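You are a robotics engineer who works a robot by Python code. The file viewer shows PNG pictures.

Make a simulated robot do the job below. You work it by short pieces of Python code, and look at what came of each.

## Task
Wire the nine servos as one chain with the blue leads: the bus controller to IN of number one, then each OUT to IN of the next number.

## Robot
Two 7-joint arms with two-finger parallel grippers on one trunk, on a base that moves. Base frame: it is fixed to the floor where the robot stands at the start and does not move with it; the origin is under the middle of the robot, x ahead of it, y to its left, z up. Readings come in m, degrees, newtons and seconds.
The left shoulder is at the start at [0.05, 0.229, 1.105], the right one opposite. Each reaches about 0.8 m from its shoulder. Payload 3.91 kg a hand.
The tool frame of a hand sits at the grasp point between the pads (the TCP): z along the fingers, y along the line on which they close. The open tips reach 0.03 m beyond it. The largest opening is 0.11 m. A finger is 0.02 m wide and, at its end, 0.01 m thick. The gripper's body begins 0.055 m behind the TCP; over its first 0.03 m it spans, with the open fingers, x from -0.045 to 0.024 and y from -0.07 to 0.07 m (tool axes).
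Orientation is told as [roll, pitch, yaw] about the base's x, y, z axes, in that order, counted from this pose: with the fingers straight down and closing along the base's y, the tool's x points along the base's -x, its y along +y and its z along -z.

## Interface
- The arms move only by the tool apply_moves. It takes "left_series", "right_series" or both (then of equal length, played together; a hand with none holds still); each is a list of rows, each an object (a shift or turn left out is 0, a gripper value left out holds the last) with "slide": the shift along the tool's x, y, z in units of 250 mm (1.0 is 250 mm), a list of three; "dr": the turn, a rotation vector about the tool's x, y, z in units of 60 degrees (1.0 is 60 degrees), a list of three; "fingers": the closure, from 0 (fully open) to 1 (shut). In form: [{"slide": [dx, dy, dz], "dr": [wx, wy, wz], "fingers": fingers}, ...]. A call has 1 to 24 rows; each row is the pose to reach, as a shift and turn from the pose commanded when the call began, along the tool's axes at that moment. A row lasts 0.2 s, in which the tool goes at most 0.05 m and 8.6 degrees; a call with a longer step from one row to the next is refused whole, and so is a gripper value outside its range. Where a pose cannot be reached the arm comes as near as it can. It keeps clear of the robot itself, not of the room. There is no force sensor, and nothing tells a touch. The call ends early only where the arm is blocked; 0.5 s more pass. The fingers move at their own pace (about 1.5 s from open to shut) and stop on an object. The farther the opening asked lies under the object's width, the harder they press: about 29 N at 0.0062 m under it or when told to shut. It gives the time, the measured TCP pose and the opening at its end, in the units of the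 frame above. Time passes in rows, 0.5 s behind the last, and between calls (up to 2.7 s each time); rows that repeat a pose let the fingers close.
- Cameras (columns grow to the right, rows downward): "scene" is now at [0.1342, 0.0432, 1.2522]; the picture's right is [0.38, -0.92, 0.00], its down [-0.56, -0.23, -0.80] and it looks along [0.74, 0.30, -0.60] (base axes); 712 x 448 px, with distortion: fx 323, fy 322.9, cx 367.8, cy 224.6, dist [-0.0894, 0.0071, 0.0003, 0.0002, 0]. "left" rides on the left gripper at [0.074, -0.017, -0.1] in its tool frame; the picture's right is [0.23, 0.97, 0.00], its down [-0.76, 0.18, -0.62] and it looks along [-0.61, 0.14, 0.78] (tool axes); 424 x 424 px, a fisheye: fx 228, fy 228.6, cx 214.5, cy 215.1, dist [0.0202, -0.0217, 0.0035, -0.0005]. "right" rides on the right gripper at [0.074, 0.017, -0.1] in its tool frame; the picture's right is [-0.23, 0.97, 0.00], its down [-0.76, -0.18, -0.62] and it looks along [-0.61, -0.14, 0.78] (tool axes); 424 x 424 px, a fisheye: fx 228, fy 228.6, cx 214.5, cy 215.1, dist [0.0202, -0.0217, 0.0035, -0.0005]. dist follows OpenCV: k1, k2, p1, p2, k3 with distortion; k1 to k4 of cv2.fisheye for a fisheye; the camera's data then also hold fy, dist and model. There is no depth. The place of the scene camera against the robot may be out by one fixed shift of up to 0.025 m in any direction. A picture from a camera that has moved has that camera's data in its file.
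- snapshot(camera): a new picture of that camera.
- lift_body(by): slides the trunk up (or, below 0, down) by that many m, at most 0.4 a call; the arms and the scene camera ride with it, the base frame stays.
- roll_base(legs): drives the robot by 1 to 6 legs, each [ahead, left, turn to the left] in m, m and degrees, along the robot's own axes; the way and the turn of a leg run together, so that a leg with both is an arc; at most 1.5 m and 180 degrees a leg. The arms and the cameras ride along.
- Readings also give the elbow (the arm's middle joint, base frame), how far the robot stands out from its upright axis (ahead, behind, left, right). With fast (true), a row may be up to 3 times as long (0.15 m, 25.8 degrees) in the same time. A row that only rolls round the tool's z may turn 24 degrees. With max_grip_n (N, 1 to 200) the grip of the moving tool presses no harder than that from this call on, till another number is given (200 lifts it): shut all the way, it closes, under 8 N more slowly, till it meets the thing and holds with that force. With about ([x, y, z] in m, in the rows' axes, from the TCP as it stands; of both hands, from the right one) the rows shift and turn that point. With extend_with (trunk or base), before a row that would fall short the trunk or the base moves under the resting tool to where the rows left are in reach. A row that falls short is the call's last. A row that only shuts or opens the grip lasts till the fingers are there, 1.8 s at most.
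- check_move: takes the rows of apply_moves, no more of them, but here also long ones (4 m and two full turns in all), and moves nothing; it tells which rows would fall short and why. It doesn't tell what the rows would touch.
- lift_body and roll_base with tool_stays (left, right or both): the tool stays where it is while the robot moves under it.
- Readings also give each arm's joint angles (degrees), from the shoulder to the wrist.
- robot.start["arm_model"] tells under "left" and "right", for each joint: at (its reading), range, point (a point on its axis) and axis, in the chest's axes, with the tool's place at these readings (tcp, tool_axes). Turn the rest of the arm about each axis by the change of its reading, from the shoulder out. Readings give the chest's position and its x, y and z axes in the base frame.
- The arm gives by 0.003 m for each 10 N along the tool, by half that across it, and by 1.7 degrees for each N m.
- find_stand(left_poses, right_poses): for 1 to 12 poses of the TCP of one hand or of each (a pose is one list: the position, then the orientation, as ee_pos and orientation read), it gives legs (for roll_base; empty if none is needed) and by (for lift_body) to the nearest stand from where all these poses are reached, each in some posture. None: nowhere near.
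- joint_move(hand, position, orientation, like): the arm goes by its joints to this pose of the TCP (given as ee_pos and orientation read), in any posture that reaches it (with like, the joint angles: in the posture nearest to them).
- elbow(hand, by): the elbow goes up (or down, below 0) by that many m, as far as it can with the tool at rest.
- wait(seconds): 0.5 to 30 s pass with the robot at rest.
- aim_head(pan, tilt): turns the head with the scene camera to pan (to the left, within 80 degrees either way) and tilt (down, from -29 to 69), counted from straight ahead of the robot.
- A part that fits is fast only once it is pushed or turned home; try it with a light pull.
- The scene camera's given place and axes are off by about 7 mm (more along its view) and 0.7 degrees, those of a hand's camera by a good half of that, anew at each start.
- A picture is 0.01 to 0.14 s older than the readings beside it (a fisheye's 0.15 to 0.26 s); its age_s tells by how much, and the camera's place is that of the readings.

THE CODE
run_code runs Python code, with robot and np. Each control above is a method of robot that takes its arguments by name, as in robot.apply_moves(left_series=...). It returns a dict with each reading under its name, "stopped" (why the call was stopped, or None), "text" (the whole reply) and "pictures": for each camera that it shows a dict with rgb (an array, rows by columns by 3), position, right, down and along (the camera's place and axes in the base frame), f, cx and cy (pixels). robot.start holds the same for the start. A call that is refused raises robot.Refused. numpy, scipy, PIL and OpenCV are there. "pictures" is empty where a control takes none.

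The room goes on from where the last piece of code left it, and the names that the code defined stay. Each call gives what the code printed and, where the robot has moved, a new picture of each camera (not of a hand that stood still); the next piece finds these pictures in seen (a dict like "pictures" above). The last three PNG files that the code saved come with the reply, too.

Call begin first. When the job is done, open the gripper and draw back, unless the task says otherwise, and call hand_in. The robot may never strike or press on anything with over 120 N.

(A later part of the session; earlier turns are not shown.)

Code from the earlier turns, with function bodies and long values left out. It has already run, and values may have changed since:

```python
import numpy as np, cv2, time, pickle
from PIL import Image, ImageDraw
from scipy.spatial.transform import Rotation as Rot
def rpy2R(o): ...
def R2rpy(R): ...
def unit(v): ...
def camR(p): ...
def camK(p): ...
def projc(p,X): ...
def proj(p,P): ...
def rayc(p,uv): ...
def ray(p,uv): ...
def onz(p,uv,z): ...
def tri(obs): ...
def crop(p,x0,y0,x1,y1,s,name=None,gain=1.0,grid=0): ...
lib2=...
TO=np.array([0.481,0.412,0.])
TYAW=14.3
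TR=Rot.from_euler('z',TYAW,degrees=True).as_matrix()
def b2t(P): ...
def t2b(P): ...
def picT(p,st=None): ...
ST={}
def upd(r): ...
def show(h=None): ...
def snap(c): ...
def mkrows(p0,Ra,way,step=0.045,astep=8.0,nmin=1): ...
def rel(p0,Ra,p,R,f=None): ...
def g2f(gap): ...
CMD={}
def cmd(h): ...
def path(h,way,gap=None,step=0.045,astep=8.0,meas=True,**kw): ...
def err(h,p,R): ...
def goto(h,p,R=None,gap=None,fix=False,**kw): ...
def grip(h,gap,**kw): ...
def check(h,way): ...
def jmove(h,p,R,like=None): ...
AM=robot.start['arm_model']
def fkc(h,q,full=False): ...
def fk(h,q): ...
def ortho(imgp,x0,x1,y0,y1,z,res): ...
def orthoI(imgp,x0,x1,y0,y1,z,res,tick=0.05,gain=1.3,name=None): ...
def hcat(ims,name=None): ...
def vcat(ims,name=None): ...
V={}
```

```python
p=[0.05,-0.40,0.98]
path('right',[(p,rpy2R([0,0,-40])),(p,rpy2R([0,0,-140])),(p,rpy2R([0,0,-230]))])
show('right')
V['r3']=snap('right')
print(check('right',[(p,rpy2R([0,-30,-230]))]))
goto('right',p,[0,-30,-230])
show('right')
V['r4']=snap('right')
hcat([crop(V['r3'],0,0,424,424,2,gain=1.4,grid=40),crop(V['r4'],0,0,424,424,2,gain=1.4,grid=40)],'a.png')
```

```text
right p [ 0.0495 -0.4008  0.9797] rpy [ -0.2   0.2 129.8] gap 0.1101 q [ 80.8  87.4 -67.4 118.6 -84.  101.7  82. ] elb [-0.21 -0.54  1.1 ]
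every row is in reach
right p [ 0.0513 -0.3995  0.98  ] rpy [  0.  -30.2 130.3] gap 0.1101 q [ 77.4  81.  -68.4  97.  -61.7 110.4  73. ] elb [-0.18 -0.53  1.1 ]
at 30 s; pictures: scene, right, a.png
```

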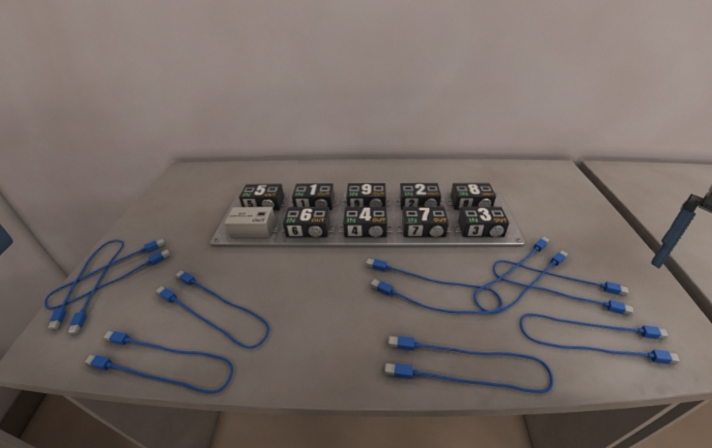

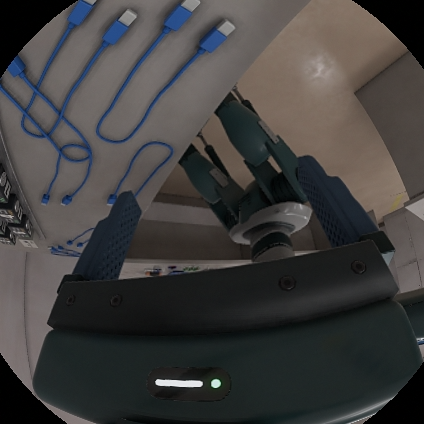

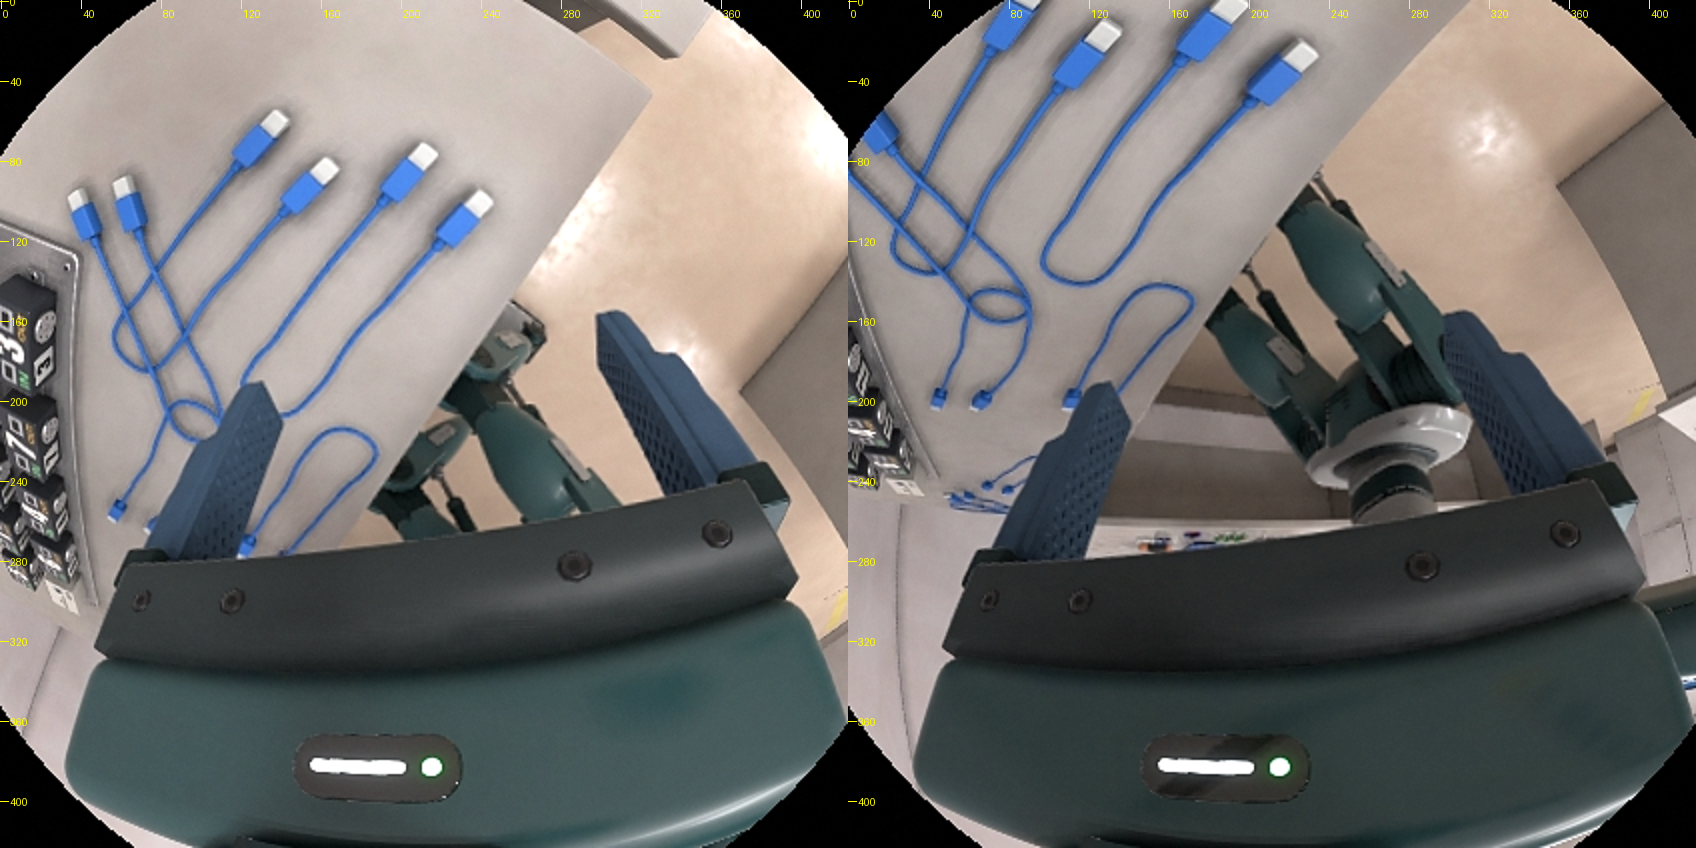

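```python
p=[0.02,-0.36,0.96]
print(check('right',[(p,rpy2R([0,-60,-230]))]))
goto('right',p,[0,-55,-230])
show('right')
V['r5']=snap('right')
def side(imgp,y,x0,x1,z0,z1,res):
    xs=np.arange(x0,x1,res); zs=np.arange(z1,z0,-res)
    Z,X=np.meshgrid(zs,xs,indexing='ij'); Pw=np.c_[X.ravel(),np.full(X.size,y),Z.ravel()]
    uv=proj(imgp,Pw).astype(np.float32)
    a=cv2.remap(imgp['rgb'],uv[:,0].reshape(X.shape),uv[:,1].reshape(X.shape),cv2.INTER_CUBIC)
    I=Image.fromarray(np.clip(a*1.6,0,255).astype(np.uint8)); d=ImageDraw.Draw(I)
    for x in np.arange(np.ceil(x0/.05)*.05,x1,.05): d.line([((x-x0)/res,0),((x-x0)/res,8)],fill='yellow'); d.text(((x-x0)/res-10,9),f'{x:.2f}',fill='yellow')
    for z in np.arange(np.ceil(z0/.05)*.05,z1,.05): d.line([(0,(z1-z)/res),(8,(z1-z)/res)],fill='yellow'); d.text((10,(z1-z)/res-5),f'{z:.2f}',fill='yellow')
    return I
hcat([side(V['r4'],0,-0.55,0.1,0.3,1.15,0.001),side(V['r5'],0,-0.55,0.1,0.3,1.15,0.001)],'a.png')
```

```text
every row is in reach
right p [ 0.0186 -0.3601  0.9597] rpy [  0.2 -55.1 129.9] gap 0.1101 q [ 69.1  80.4 -72.3  94.6 -42.2 109.5  72.3] elb [-0.18 -0.53  1.08]
at 31 s; pictures: scene, right, a.png
```

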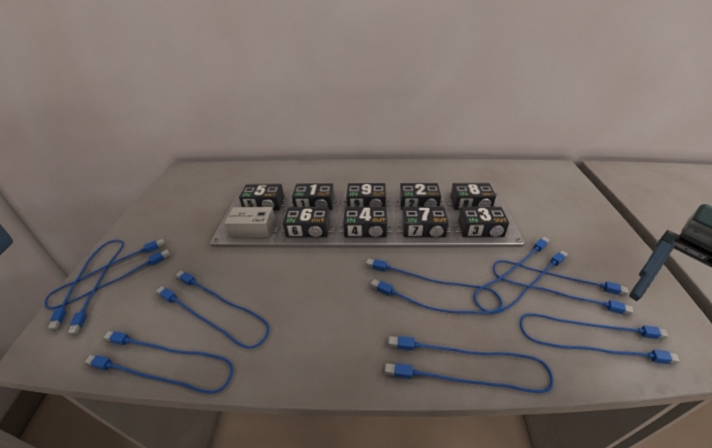

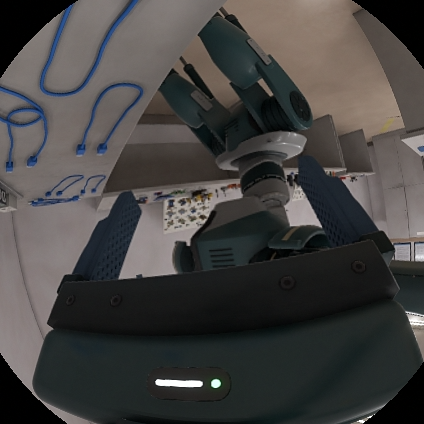

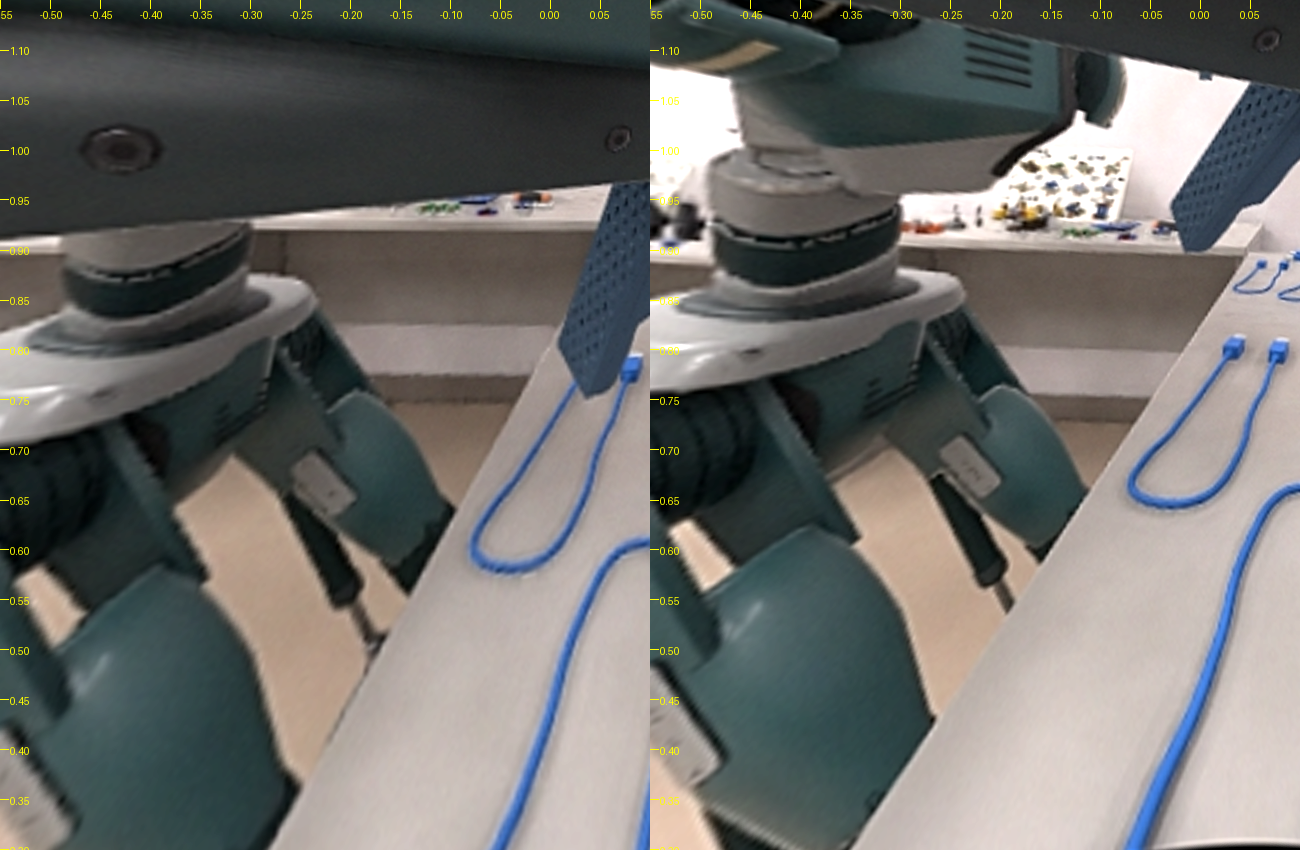

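```python
p=[0.08,-0.36,1.0]
path('right',[(p,rpy2R([0,0,-230])),(p,rpy2R([0,0,-130])),(p,rpy2R([0,0,-30]))])
show('right')
upd(robot.roll_base(legs=[[0.13,0,0]]))
print(ST['chest']); show()
goto('right',[0.38,-0.10,0.96],[0,0,0]); show('right')
V['r6']=snap('right')
goto('right',[0.42,-0.10,0.915],[0,0,0]); show('right')
V['r7']=snap('right')
crop(V['r7'],60,0,400,280,4,'a.png',1.3,20)
```

```text
right p [ 0.0798 -0.3603  0.9999] rpy [  0.1  -0.2 -30. ] gap 0.1101 q [  78.1   76.2  -60.5  115.4  -84.8  107.3 -110.5] elb [-0.15 -0.53  1.1 ]
[-0.1639 -0.0012  1.1071]
left p [0.0761 0.2561 1.1574] rpy [-0.   0.1  0.1] gap 0.1102 q [   6.1  123.8   37.7  127.   -36.5   97.9 -128.8] elb [-0.12  0.48  1.29]
right p [ 0.2113 -0.3602  1.0003] rpy [  0.1  -0.1 -30.3] gap 0.1101 q [  78.1   76.2  -60.5  115.5  -84.8  107.3 -110.2] elb [-0.02 -0.53  1.1 ]
  off by [-0.0009 -0.0023  0.0022] [ 0.0997 -0.4001  0.0997]
right p [ 0.3809 -0.0977  0.9578] rpy [-0.1  0.4 -0.1] gap 0.1101 q [  85.9   20.2  -76.6   73.2  -97.1  100.7 -127.8] elb [ 0.18 -0.32  1.1 ]
  off by [ 0.0002  0.0036 -0.0023] [-0.1003  0.1998 -0.2002]
right p [ 0.4198 -0.1036  0.9173] rpy [ 0.1 -0.2  0.2] gap 0.1101 q [  83.5   15.8  -78.7   60.4 -100.3   94.9 -136.6] elb [ 0.19 -0.29  1.08]
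at 43 s; pictures: scene, right, left, a.png
```

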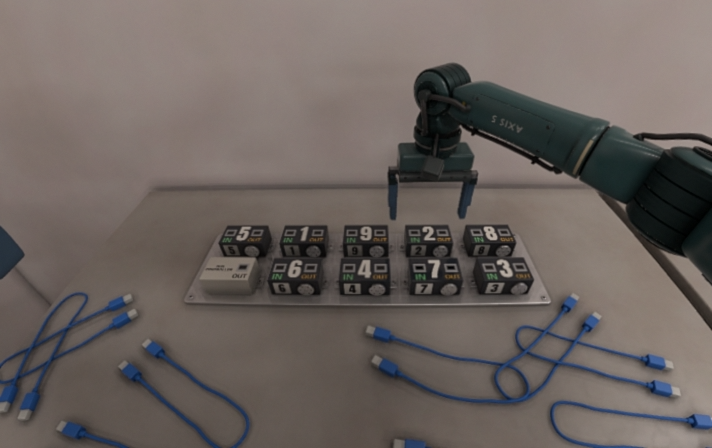

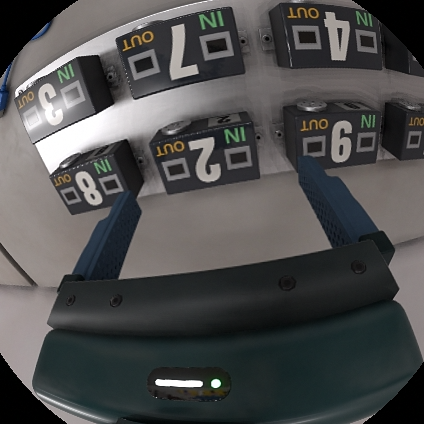

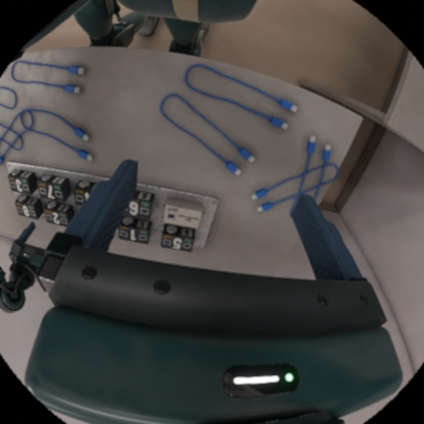

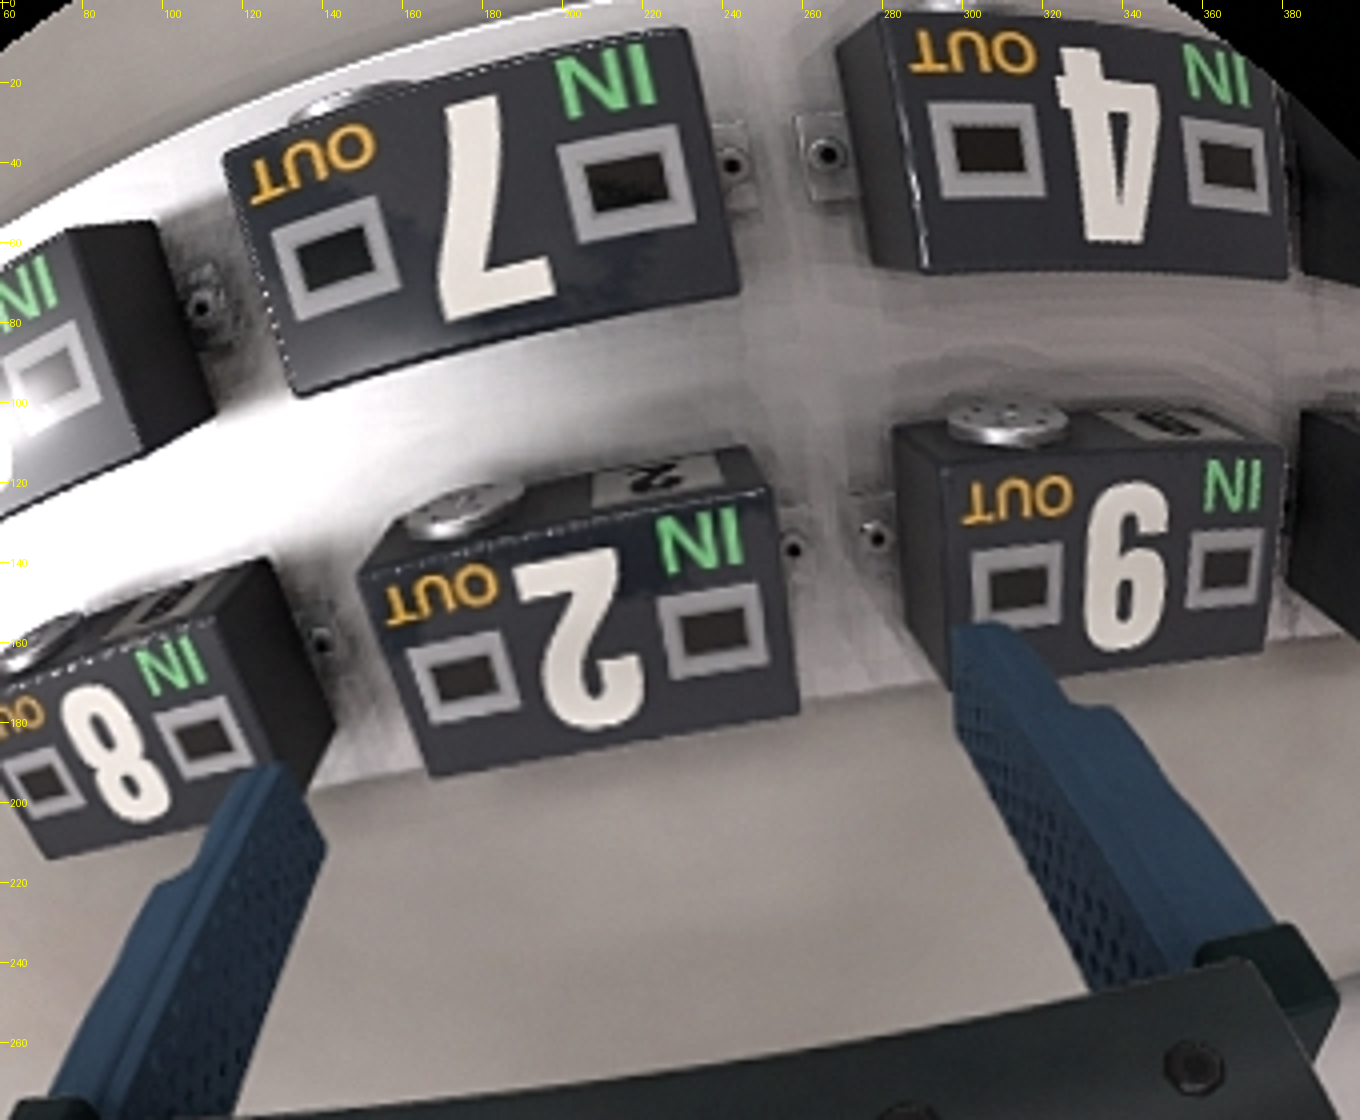

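```python
for i in range(4):
    upd(robot.wait(seconds=0.7)); show('right'); print(ST['chest'])
V['r8']=snap('right')
# socket centres
r2=V['r2'];r7=V['r8']
for n,a,b in [('7in',(560/3-.5,405/3-.5),(60+628/4-.5,183/4-.5)),('7out',(440/3-.5,435/3-.5),(60+335/4-.5,258/4-.5)),('2in',(611/3-.5,585/3-.5),(60+713/4-.5,631/4-.5)),('2out',(505/3-.5,606/3-.5),(60+463/4-.5,677/4-.5)),('9in',(862/3-.5,545/3-.5),(60+1225/4-.5,568/4-.5))]:
    print(n,tri([(r2,a),(V['r7'],b)]))
vcat([orthoI(V['r8'],0.31,0.49,-0.30,0.06,0.853,0.00025,tick=0.02)],'a.png')
```

```text
right p [ 0.4197 -0.1038  0.9176] rpy [ 0.1 -0.3  0.2] gap 0.1101 q [  83.5   15.9  -78.7   60.7 -100.3   94.9 -136.4] elb [ 0.19 -0.29  1.08]
[-0.1638 -0.0004  1.1135]
right p [ 0.4196 -0.1039  0.9176] rpy [ 0.1 -0.3  0.2] gap 0.1101 q [  83.5   15.9  -78.7   60.7 -100.3   94.9 -136.4] elb [ 0.19 -0.29  1.08]
[-0.1638 -0.0004  1.1135]
right p [ 0.4197 -0.1038  0.9176] rpy [ 0.1 -0.3  0.2] gap 0.1101 q [  83.5   15.9  -78.7   60.7 -100.3   94.9 -136.4] elb [ 0.19 -0.29  1.08]
[-0.1638 -0.0004  1.1135]
right p [ 0.4197 -0.1038  0.9176] rpy [ 0.1 -0.3  0.2] gap 0.1101 q [  83.5   15.9  -78.7   60.7 -100.3   94.9 -136.4] elb [ 0.19 -0.29  1.08]
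[-0.1638 -0.0004  1.1135]
7in (array([ 0.3341, -0.0825,  0.8479]), [array([0.9, 0.3]), array([-1.6, -0.5])])
7out (array([ 0.3331, -0.135 ,  0.8461]), [array([ 0.3, -0. ]), array([-0.6,  0. ])])
2in (array([ 0.4228, -0.0848,  0.8457]), [array([0.8, 0.8]), array([-1.3, -1.3])])
2out (array([ 0.425 , -0.1392,  0.8399]), [array([0.3, 0.1]), array([-0.5, -0.1])])
9in (array([0.4219, 0.0288, 0.8529]), [array([0.5, 1.1]), array([-0.8, -1.6])])
at 46 s; pictures: scene, a.png
```

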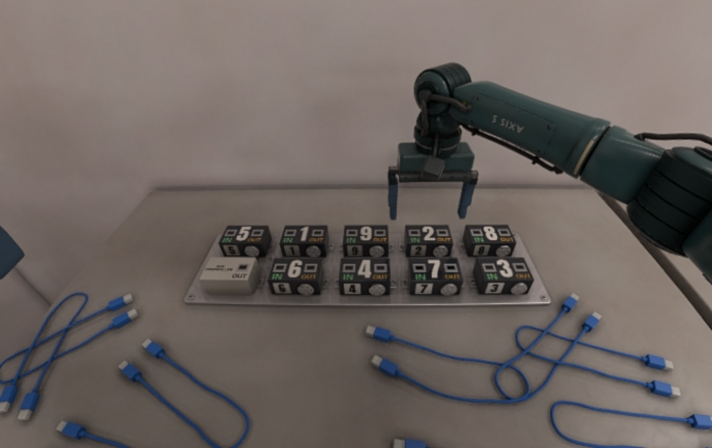

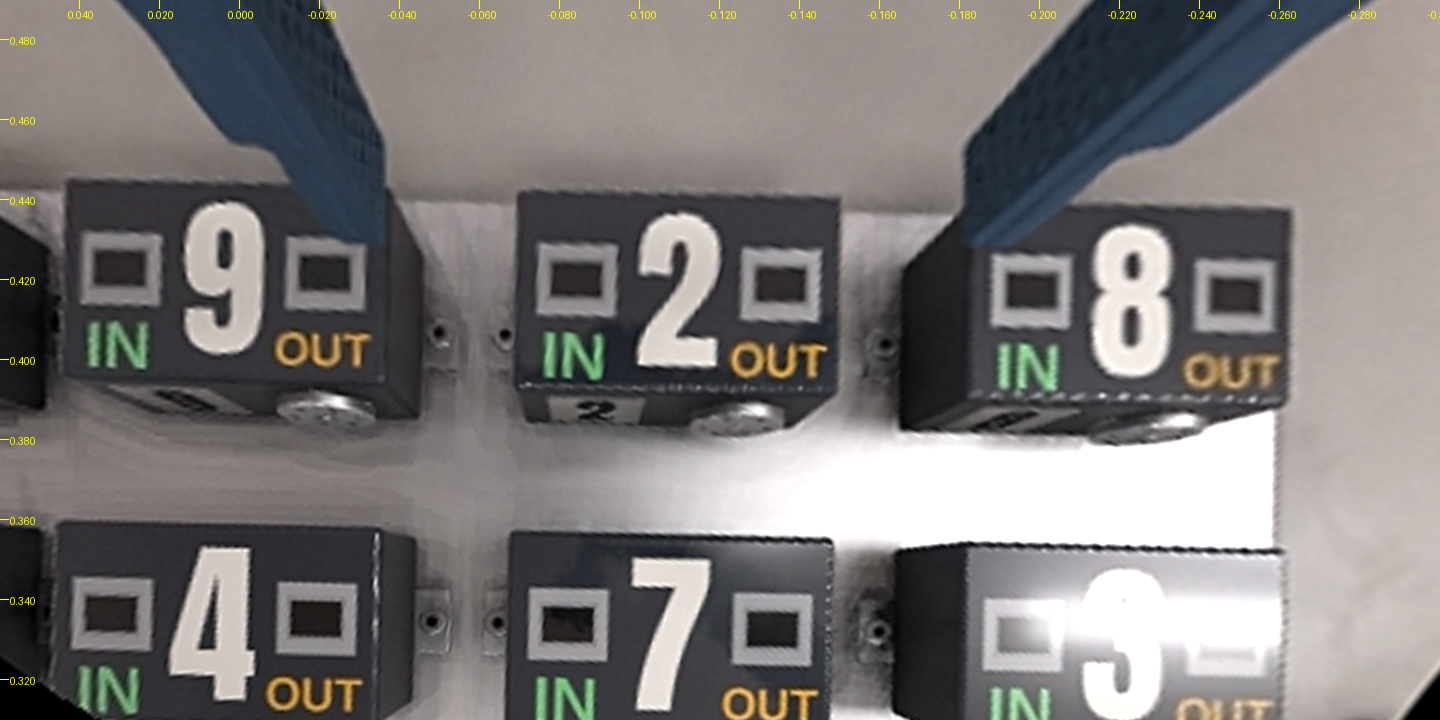

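```python
lib3 = r'''
def settle(h,p,R,tol=0.0004,atol=0.25,n=3,**kw):
    """closed loop on the measured pose"""
    if np.ndim(R)==1: R=rpy2R(R)
    for i in range(n):
        e,a=err(h,p,R)
        if np.linalg.norm(e)<tol and np.linalg.norm(a)<atol: break
        if np.linalg.norm(e)>0.02 or np.linalg.norm(a)>5: print('  far off',e,a); return False
        row=rel(ST[h]['p'],ST[h]['R'],np.asarray(p,float),R)
        upd(robot.apply_moves(**{h+'_series':[row,row]},**kw))
    return True
NOM={'right':dict(t=np.array([0.074,0.017,-0.1])),'left':dict(t=np.array([0.074,-0.017,-0.1]))}
def viewpose(h,Q,rpy,dist,uv=(214,130)):
    R=rpy2R(rpy); d=R@NOM[h]['R']@rayc(NOM[h]['p'],uv)[0]
    return np.asarray(Q)-d*dist-R@NOM[h]['t'],R
def hand_pts(h,gap=0.11):
    g=gap/2+0.012
    pts=[[x,y,0.03] for x in(-.01,.01) for y in(-g,g)]+[[x,y,z] for x in(-.045,.024) for y in(-.07,.07) for z in(-.055,-.085)]
    c=NOM[h]['t']; Rc=NOM[h]['R']
    pts+=[c+Rc@np.array([a,b,d]) for a in(-.024,.024) for b in(-.024,.024) for d in(0.004,-.045)]
    return np.array(pts)
def lowest(h,p,R,gap=0.11): return (hand_pts(h,gap)@R.T+p)[:,2].min()
def still(h,t=0.5):
    upd(robot.wait(seconds=t)); return snap(h)
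'''
open('lib3.py','w').write(lib3); exec(lib3)
for h,keys in (('right',['r0','r1','r2','r3','r4','r5','r6','r7','r8']),('left',['l0'])):
    Rs=Rot.from_matrix([V[k]['tR'].T@camR(V[k]) for k in keys]); ts=np.array([V[k]['tR'].T@(V[k]['position']-V[k]['tp']) for k in keys])
    print(ts); print(np.degrees((Rs*Rs.mean().inv()).as_rotvec()))
    NOM[h]['R']=Rs.mean().as_matrix(); NOM[h]['p']={k:V[keys[0]][k] for k in ('f','fy','cx','cy','dist','model')}
    print(NOM[h]['R'])
```

```text
[[ 0.0748  0.0185 -0.1012]
 [ 0.0731  0.0187 -0.1011]
 [ 0.073   0.0165 -0.0999]
 [ 0.0738  0.018  -0.1006]
 [ 0.0726  0.0173 -0.1004]
 [ 0.0731  0.0164 -0.1015]
 [ 0.0743  0.0164 -0.1012]
 [ 0.0747  0.0188 -0.0999]
 [ 0.0747  0.0188 -0.1   ]]
[[-0.077  -0.0956  0.0617]
 [ 0.0132  0.0137  0.0828]
 [ 0.0289 -0.0404  0.0161]
 [-0.0425 -0.0383 -0.1644]
 [-0.1813  0.1559 -0.1005]
 [-0.0105 -0.0125 -0.0228]
 [ 0.1114 -0.022   0.1162]
 [ 0.0779  0.0219 -0.0178]
 [ 0.0799  0.0173  0.0288]]
[[-0.2269 -0.7612 -0.6076]
 [ 0.9739 -0.1769 -0.1422]
 [ 0.0008 -0.624   0.7814]]
[[ 0.0744 -0.016  -0.1007]]
[[-0.  0. -0.]]
[[ 0.2266 -0.7616 -0.6071]
 [ 0.974   0.1765  0.1421]
 [-0.0011 -0.6235  0.7818]]
at 46 s; pictures: none, as the robot has not moved
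```

```python
def snap(c):
    r=robot.snapshot(camera=c); p=picT(r['pictures'][c]); p['cam']=c
    if c!='scene':
        p['tp']=ST[c]['p'].copy(); p['tR']=ST[c]['R'].copy(); p['q']=ST[c]['q'].copy(); p['gap']=ST[c]['gap']
        p['fk']=fk(c,ST[c]['q'])[:2]; p['cmd']=CMD.get(c)
    return p
CAL={'right':[], 'left':[]}
plan=[((0.38,-0.17),(0,0,0),0.2),((0.38,-0.17),(0,-30,0),0.2),((0.38,-0.17),(0,-30,-35),0.21),((0.38,-0.17),(0,0,-45),0.2),((0.38,-0.15),(0,10,-90),0.22),((0.38,-0.11),(20,-15,-30),0.22),
((0.38,-0.11),(-20,-20,0),0.22),((0.38,-0.05),(0,-30,30),0.2),((0.38,-0.05),(0,-30,0),0.2),((0.38,0.0),(0,-10,20),0.19),((0.38,0.05),(15,-30,10),0.22),((0.38,0.1),(0,-25,30),0.2),((0.38,0.12),(0,-35,0),0.24),((0.38,0.17),(10,-25,30),0.22),((0.38,0.0),(0,-20,0),0.3)]
for (x,y),o,d in plan:
    p,R=viewpose('right',[x,y,0.85],o,d)
    lo=lowest('right',p,R)
    if lo<0.89: p[2]+=0.89-lo
    t=check('right',[(p,R)])
    if 'every row' not in t: print('skip',x,y,o,t[:120]); continue
    goto('right',p,R,meas=False)
    CAL['right'].append(still('right')); print(np.round(p,3),o,round(lo,3),err('right',p,R),ST['right']['q'])
ims=[crop(v,0,0,424,290,0.9) for v in CAL['right']]
vcat([hcat(ims[i:i+4]) for i in range(0,len(ims),4)],'a.png')
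```

```text
off by [ 0.0003  0.0033 -0.0011] [-0.1007  0.3998 -0.2003]
[ 0.396 -0.173  0.941] (0, 0, 0) 0.911 (array([ 0.0005,  0.0033, -0.0013]), array([-0.0005,  0.3   , -0.2   ])) [  84.4   29.8  -77.    74.3  -97.7   98.2 -136.8]
[ 0.348 -0.173  0.937] (0, -30, 0) 0.906 (array([-0.0006,  0.0022, -0.0013]), array([-0.1727,  0.3002, -0.0005])) [  79.4   46.4  -79.2  113.  -123.1   82.9 -113.8]
[ 0.347 -0.15   0.944] (0, -30, -35) 0.913 (array([-0.0008,  0.0019, -0.0019]), array([-0.1817,  0.4939, -0.1511])) [  82.2   31.9  -80.8  105.1 -125.1  104.   -78.1]
[ 0.389 -0.183  0.941] (0, 0, -45) 0.911 (array([ 0.0007,  0.0012, -0.0019]), array([0.0002, 0.2828, 0.0997])) [  80.5   30.7  -70.3   76.4 -101.8  102.1  -91.9]
  off by [-0.002   0.002  -0.0021] [0.0003 0.3939 0.1695]
[ 0.378 -0.179  0.957] (0, 10, -90) 0.925 (array([-0.0026,  0.0019, -0.0023]), array([-0.0004,  0.4924, -0.0132])) [ 77.4  34.5 -63.3  80.2 -96.8 100.  -47.1]
  off by [-0.0006  0.003  -0.0005] [-0.0679  0.2696 -0.3521]
[ 0.346 -0.135  0.952] (20, -15, -30) 0.9 (array([-0.0005,  0.003 , -0.0006]), array([-0.0178,  0.3563, -0.2523])) [  75.4   42.2  -69.1  108.1 -112.5   83.7  -90.7]
  off by [-0.001   0.0025 -0.0014] [0.0944 0.2998 0.2344]
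[ 0.354 -0.074  0.951] (-20, -20, 0) 0.9 (array([-0.0011,  0.0024, -0.0011]), array([0.0003, 0.3   , 0.1   ])) [  91.5   15.9  -91.4   89.8 -113.2  102.9 -104.9]
  off by [-0.0007  0.0023 -0.0021] [-0.2267  0.5622 -0.2495]
[ 0.354 -0.068  0.937] (0, -30, 30) 0.906 (array([-0.0007,  0.0022, -0.002 ]), array([-0.2252,  0.5628,  0.0505])) [  84.7   35.6  -86.2  105.8 -114.6   68.8 -136.4]
[ 0.348 -0.053  0.937] (0, -30, 0) 0.906 (array([-0.0018,  0.0017, -0.0009]), array([-0.1722,  0.6001, -0.0009])) [  85.2   25.7  -87.4  104.4 -124.    85.5 -100.5]
[ 0.386 -0.002  0.933] (0, -10, 20) 0.902 (array([-0.0002,  0.0018, -0.0023]), array([-0.0781,  0.5036,  0.1178])) [  86.8   11.1  -84.1   73.  -101.5   86.4 -138.2]
  off by [-0.0017  0.003  -0.0025] [-0.1196  0.1821  0.1498]
[0.342 0.013 0.947] (15, -30, 10) 0.902 (array([-0.0016,  0.0033, -0.0023]), array([-0.0347,  0.197 , -0.    ])) [  81.6   24.7  -81.9  102.7 -118.2   70.5 -114.2]
  off by [ 0.0012  0.0019 -0.0026] [ 0.0281  0.132  -0.2577]
[0.361 0.086 0.939] (0, -25, 30) 0.908 (array([ 0.0013,  0.0021, -0.0023]), array([-0.1505,  0.2595, -0.2   ])) [  86.6    6.1  -86.4   81.9 -112.2   75.4 -132.4]
[0.31  0.12  0.958] (0, -35, 0) 0.928 (array([-0.0006,  0.002 , -0.0019]), array([0.0006, 0.7   , 0.1   ])) [  88.7   -5.   -89.4   87.7 -127.    92.2  -88.1]
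[0.359 0.134 0.952] (10, -25, 30) 0.911 (array([-0.0004,  0.0009, -0.0015]), array([-0.0711,  0.3052,  0.2425])) [  84.8    0.8  -81.9   73.7 -106.8   70.9 -138.8]
[0.304 0.004 1.021] (0, -20, 0) 0.989 (array([-0.0003,  0.0015, -0.0016]), array([-0.001,  0.6  , -0.2  ])) [  94.7   14.8  -80.4   98.4 -104.4   97.4  -98.6]
at 74 s; pictures: scene, right, a.png
```

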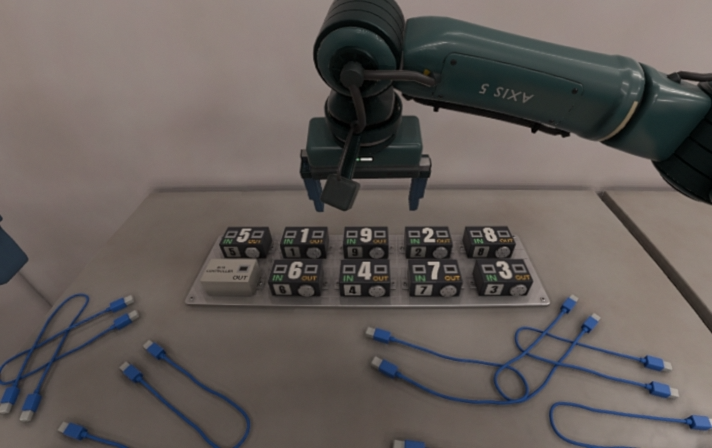

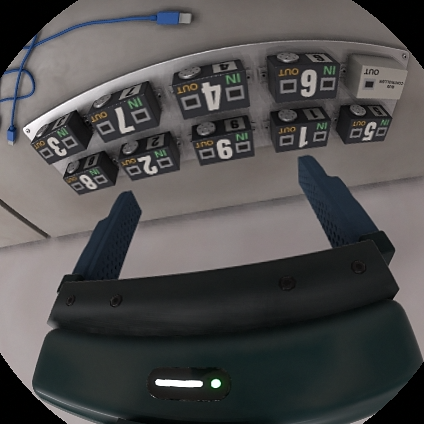

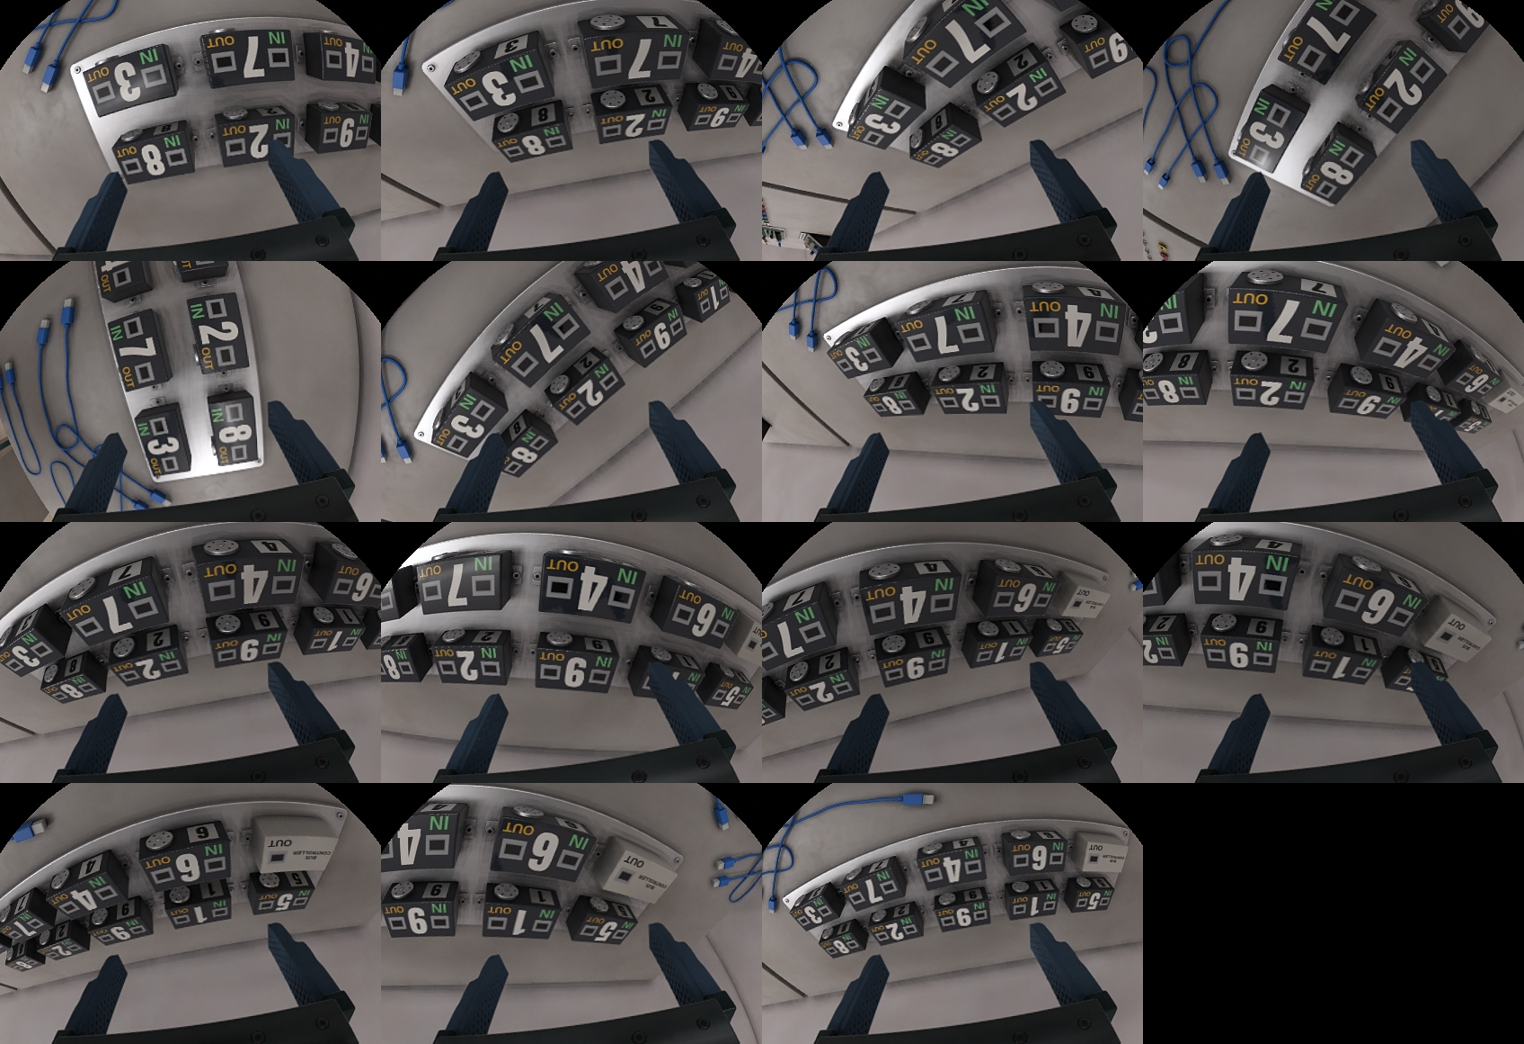

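```python
goto('right',[0.22,-0.36,1.05],[0,-20,0],meas=False)
goto('left',[0.25,0.25,1.05],[0,0,0]); show('left')
for (x,y),o,d in plan:
    y=-y; o=(-o[0],o[1],-o[2])
    p,R=viewpose('left',[x,y,0.85],o,d)
    lo=lowest('left',p,R)
    if lo<0.89: p[2]+=0.89-lo
    t=check('left',[(p,R)])
    if 'every row' not in t: print('skip',x,y,o,t[:120]); continue
    goto('left',p,R,meas=False)
    CAL['left'].append(still('left')); print(np.round(p,3),o,round(lo,3),err('left',p,R),ST['left']['q'])
ims=[crop(v,0,0,424,290,0.9) for v in CAL['left']]
vcat([hcat(ims[i:i+4]) for i in range(0,len(ims),4)],'a.png')
pickle.dump((CAL,V),open('cal.pkl','wb'))
```

```text
left p [0.2495 0.2495 1.0493] rpy [0.1 0.3 0.1] gap 0.1102 q [ -31.8  136.6   37.5  109.7  -54.4   74.7 -137.8] elb [0.02 0.43 1.31]
skip 0.38 0.17 (0, 0, 0) left hand would fall short: row 1 (row 1: joint 1, 2 at its end (1 is at the shoulder); short by 0.047 m and 0.0 degrees
  off by [-0.0024 -0.0037  0.0009] [ 0.  0. -0.]
[0.348 0.174 0.937] (0, -30, 0) 0.906 (array([-0.0023, -0.0035,  0.0007]), array([0.1731, 0.1   , 0.1002])) [ -56.   145.2   44.   112.4 -106.4   48.5  -97.5]
skip 0.38 0.17 (0, -30, 35) left hand would fall short: row 1 (row 1: joint 1, 2 at its end (1 is at the shoulder); short by 0.015 m and 16.0 degree
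skip 0.38 0.17 (0, 0, 45) left hand would fall short: row 1 (row 1: joint 1, 2 at its end (1 is at the shoulder); short by 0.017 m and 23.0 degree
skip 0.38 0.15 (0, 10, 90) left hand would fall short: row 1 (row 1: joint 1, 2 at its end (1 is at the shoulder); short by 0.007 m and 16.0 degree
[0.346 0.136 0.952] (-20, -15, 30) 0.9 (array([-0.0016, -0.001 , -0.0001]), array([ 0.1495, -0.2601,  0.2   ])) [-59.6 143.8  52.2 107.5 -89.3  47.  -83.4]
skip 0.38 0.11 (20, -20, 0) left hand would fall short: row 1 (row 1: joint 1, 2 at its end (1 is at the shoulder); short by 0.05 m and 32.0 degrees
skip 0.38 0.05 (0, -30, -30) left hand would fall short: row 1 (row 1: joint 1, 2 at its end (1 is at the shoulder); short by 0.029 m and 21.0 degree
skip 0.38 0.05 (0, -30, 0) left hand would fall short: row 1 (row 1: joint 1, 2 at its end (1 is at the shoulder); short by 0.058 m and 21.0 degree
skip 0.38 -0.0 (0, -10, -20) left hand would fall short: row 1 (row 1: joint 1, 2 at its end (1 is at the shoulder); short by 0.114 m and 40.0 degree
skip 0.38 -0.05 (-15, -30, -10) left hand would fall short: row 1 (row 1: joint 1, 2 at its end (1 is at the shoulder); short by 0.101 m and 28.0 degree
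skip 0.38 -0.1 (0, -25, -30) left hand would fall short: row 1 (row 1: joint 1, 2 at its end (1 is at the shoulder); short by 0.186 m and 47.0 degree
skip 0.38 -0.12 (0, -35, 0) left hand would fall short: row 1 (row 1: joint 1, 2 at its end (1 is at the shoulder); short by 0.222 m and 30.0 degree
skip 0.38 -0.17 (-10, -25, -30) left hand would fall short: row 1 (row 1: joint 1, 2 at its end (1 is at the shoulder); short by 0.228 m and 48.0 degree
skip 0.38 -0.0 (0, -20, 0) left hand would fall short: row 1 (row 1: joint 1, 2 at its end (1 is at the shoulder); short by 0.115 m and 21.0 degree
at 81 s; pictures: scene, right, left, a.png
```

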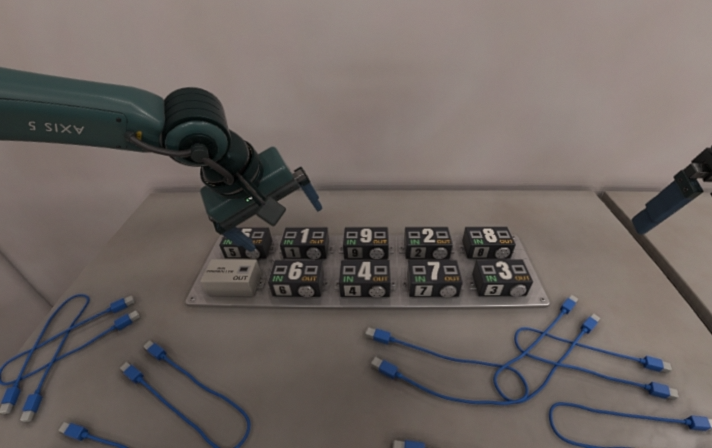

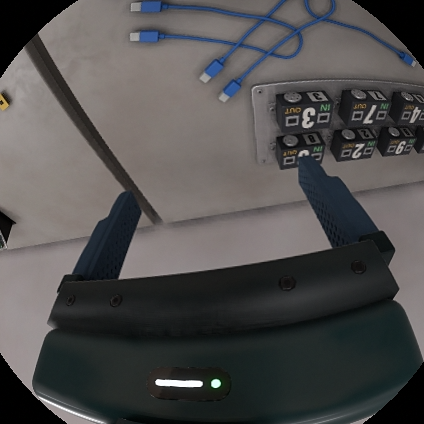

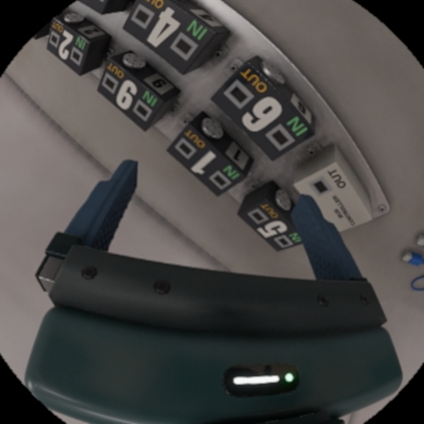

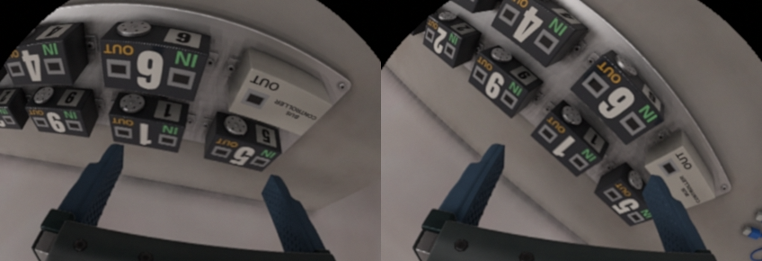

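```python
lib4 = r'''
LIM=np.array(AM['left']['range'])
def ik(h,p,R,q0,w=0.002,margin=3,chest=None):
    C=ST['chestR']; c=ST['chest'] if chest is None else np.asarray(chest)
    pc=C.T@(np.asarray(p)-c); Rc=C.T@R
    lo=LIM[:,0]+margin; hi=LIM[:,1]-margin
    q=np.clip(np.array(q0,float),lo,hi); q0=q.copy()
    for it in range(60):
        pp,RR,pts,axs=fkc(h,q,True)
        e=np.r_[pc-pp,0.2*Rot.from_matrix(Rc@RR.T).as_rotvec()]
        if np.linalg.norm(e)<2e-5: break
        J=np.r_[np.cross(axs,pp-pts).T,0.2*axs.T]
        free=np.ones(7,bool)
        for _ in range(3):
            Jf=J*free; dq=np.degrees(Jf.T@np.linalg.solve(Jf@Jf.T+1e-4*np.eye(6),e))
            bad=((q<=lo+1e-6)&(dq<0))|((q>=hi-1e-6)&(dq>0))
            if not (bad&free).any(): break
            free&=~bad
        m=np.abs(dq).max()
        if m>15: dq*=15/m
        q=np.clip(q+dq,lo,hi)
    return q,np.linalg.norm(e)
'''
open('lib4.py','w').write(lib4); exec(lib4)
goto('left',[0.22,0.30,1.12],[0,-15,0],meas=False); show()
qr=ST['right']['q']; pr,Rr_=fkc('right',qr)
import itertools
M=np.diag([1,-1,1])
for sg in itertools.product([1,-1],repeat=3):
  for s6 in (1,-1):
    q=qr*np.array([1,1,sg[0],1,sg[1],s6,sg[2]]); pl,Rl=fkc('left',q)
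    d=np.linalg.norm(pl-M@pr); 
    if d<0.02: print(sg,s6,q,d,R2rpy(Rl),R2rpy(Rr_))
```

```text
left p [0.2202 0.2993 1.1213] rpy [ -0.2 -15.3   0. ] gap 0.1102 q [ -26.9  114.    55.3  118.3  -69.6   90.4 -133.4] elb [-0.04  0.51  1.24]
right p [ 0.2213 -0.3619  1.0524] rpy [  0.  -20.5   0. ] gap 0.1101 q [  90.3   85.1  -66.5  124.8  -89.4   93.7 -140.6] elb [-0.07 -0.54  1.13]
(1, 1, 1) 1 [  90.3   85.1  -66.5  124.8  -89.4   93.7 -140.6] 0.0002173186620509888 [ -0.0779 -20.487    0.0288] [  0.0822 -20.4728  -0.0276]
(1, 1, -1) 1 [ 90.3  85.1 -66.5 124.8 -89.4  93.7 140.6] 0.00021888526034583266 [ 20.1152  -3.9698 -79.4897] [  0.0822 -20.4728  -0.0276]
(1, -1, 1) -1 [  90.3   85.1  -66.5  124.8   89.4  -93.7 -140.6] 0.0038274896952520936 [  -0.8119   21.2472 -179.8933] [  0.0822 -20.4728  -0.0276]
(1, -1, -1) -1 [ 90.3  85.1 -66.5 124.8  89.4 -93.7 140.6] 0.0037830947888952814 [-21.0171   3.2925 100.8481] [  0.0822 -20.4728  -0.0276]
at 83 s; pictures: scene, left
```

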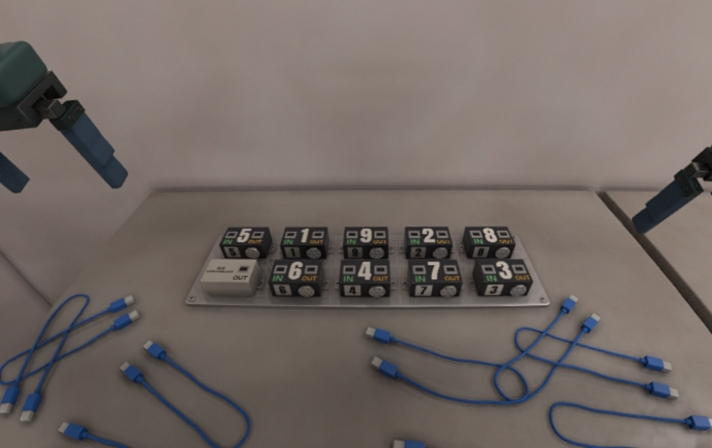

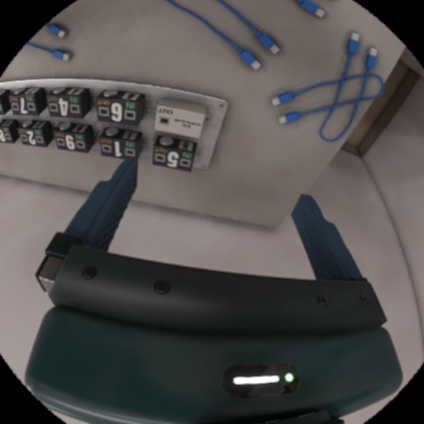

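```python
r=jmove('left',[0.22,0.36,1.08],[0,-20,0],like=qr); show('left')
if ST['left']['q'][0]>40:
  for (x,y),o,d in plan:
    y=-y; o=(-o[0],o[1],-o[2])
    p,R=viewpose('left',[x,y,0.85],o,d)
    lo=lowest('left',p,R)
    if lo<0.89: p[2]+=0.89-lo
    t=check('left',[(p,R)])
    if 'every row' not in t: print('skip',x,y,o,t[:120]); continue
    goto('left',p,R,meas=False)
    CAL['left'].append(still('left')); print(np.round(p,3),o,round(lo,3),err('left',p,R),ST['left']['q'])
ims=[crop(v,0,0,424,290,0.9) for v in CAL['left']]
vcat([hcat(ims[i:i+4]) for i in range(0,len(ims),4)],'a.png')
pickle.dump((CAL,V),open('cal.pkl','wb'))
goto('left',[0.22,0.36,1.05],[0,-20,0],meas=False)
```

```text
left p [0.221  0.3601 1.0794] rpy [  0.2 -19.7   0.2] gap 0.1102 q [  58.2   76.2  -26.2  122.6  -92.3  106.8 -140.3] elb [-0.04  0.53  1.1 ]
[0.396 0.174 0.941] (0, 0, 0) 0.911 (array([0.0001, 0.0011, 0.0002]), array([0.1009, 0.4998, 0.2004])) [  79.7   28.5  -71.3   74.1 -103.   100.1 -137.4]
[0.348 0.174 0.937] (0, -30, 0) 0.906 (array([ 0.0006, -0.    , -0.0003]), array([0.1729, 0.2002, 0.0003])) [  72.8   45.1  -73.4  112.7 -126.8   85.1 -115.8]
  off by [ 0.0016  0.0012 -0.0026] [0.2263 0.2805 0.2003]
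[0.346 0.15  0.944] (0, -30, 35) 0.913 (array([ 0.0016,  0.0013, -0.0025]), array([0.2268, 0.2801, 0.4003])) [  77.9   31.2  -78.   105.2 -128.5  105.1  -79.3]
[0.389 0.184 0.941] (0, 0, 45) 0.911 (array([ 0.0003,  0.002 , -0.0009]), array([0.4255, 0.281 , 0.4996])) [  77.    29.9  -66.8   76.5 -105.   102.7  -92.8]
[0.378 0.179 0.957] (0, 10, 90) 0.925 (array([ 0.    ,  0.0017, -0.0013]), array([0.2003, 0.0979, 0.2825])) [  73.7   32.8  -59.4   80.  -100.3  101.5  -47.8]
[0.346 0.136 0.952] (-20, -15, 30) 0.9 (array([-0.0001,  0.0006, -0.0015]), array([0.1176, 0.183 , 0.2519])) [  71.5   41.1  -66.5  108.1 -115.3   84.4  -91.5]
[0.354 0.075 0.951] (20, -20, 0) 0.9 (array([ 0.0015, -0.0002, -0.0023]), array([0.4689, 0.4004, 0.0727])) [  87.8   15.7  -88.1   90.1 -117.   104.8 -105.7]
  off by [ 0.0015  0.002  -0.0029] [0.0511 0.4327 0.0994]
[0.355 0.069 0.937] (0, -30, -30) 0.906 (array([ 0.0017,  0.0011, -0.0027]), array([0.1017, 0.5191, 0.1992])) [  81.5   35.2  -84.   105.8 -116.8   69.9 -137.1]
[0.348 0.054 0.937] (0, -30, 0) 0.906 (array([ 0.0019,  0.001 , -0.0022]), array([0.0877, 0.4998, 0.3504])) [  81.9   25.4  -85.2  104.6 -126.5   86.8 -101.6]
  off by [ 0.0029  0.0006 -0.0027] [0.2536 0.1202 0.2351]
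[0.386 0.003 0.933] (0, -10, -20) 0.902 (array([ 0.0028,  0.0005, -0.0027]), array([0.3218, 0.3086, 0.0354])) [  84.3   11.1  -82.2   73.9 -104.1   87.  -138.2]
[ 0.342 -0.012  0.947] (-15, -30, -10) 0.902 (array([ 0.0012,  0.0006, -0.0025]), array([0.0526, 0.2954, 0.2   ])) [  78.4   24.1  -79.9  102.7 -120.7   71.5 -115. ]
[ 0.361 -0.085  0.939] (0, -25, -30) 0.908 (array([ 0.0006, -0.0005, -0.0011]), array([0.0503, 0.0864, 0.4   ])) [  84.     5.9  -84.8   81.8 -114.6   76.  -133.4]
[ 0.31  -0.119  0.958] (0, -35, 0) 0.928 (array([ 0.0013,  0.0001, -0.0019]), array([0.4899, 0.4004, 0.2459])) [  86.4   -4.8  -88.6   88.3 -129.1   92.5  -88.5]
  off by [ 0.0019  0.0013 -0.0041] [0.1227 0.3913 0.2574]
[ 0.359 -0.133  0.952] (-10, -25, -30) 0.911 (array([ 0.0018,  0.0009, -0.0043]), array([0.0721, 0.3049, 0.1575])) [  83.1    0.5  -80.7   73.9 -108.7   71.5 -139.4]
[ 0.304 -0.003  1.021] (0, -20, 0) 0.989 (array([ 0.0017,  0.0013, -0.0017]), array([0.2828, 0.4993, 0.4038])) [  92.1   14.7  -78.9   99.3 -106.7   98.3  -98.8]
at 119 s; pictures: scene, left, a.png
```

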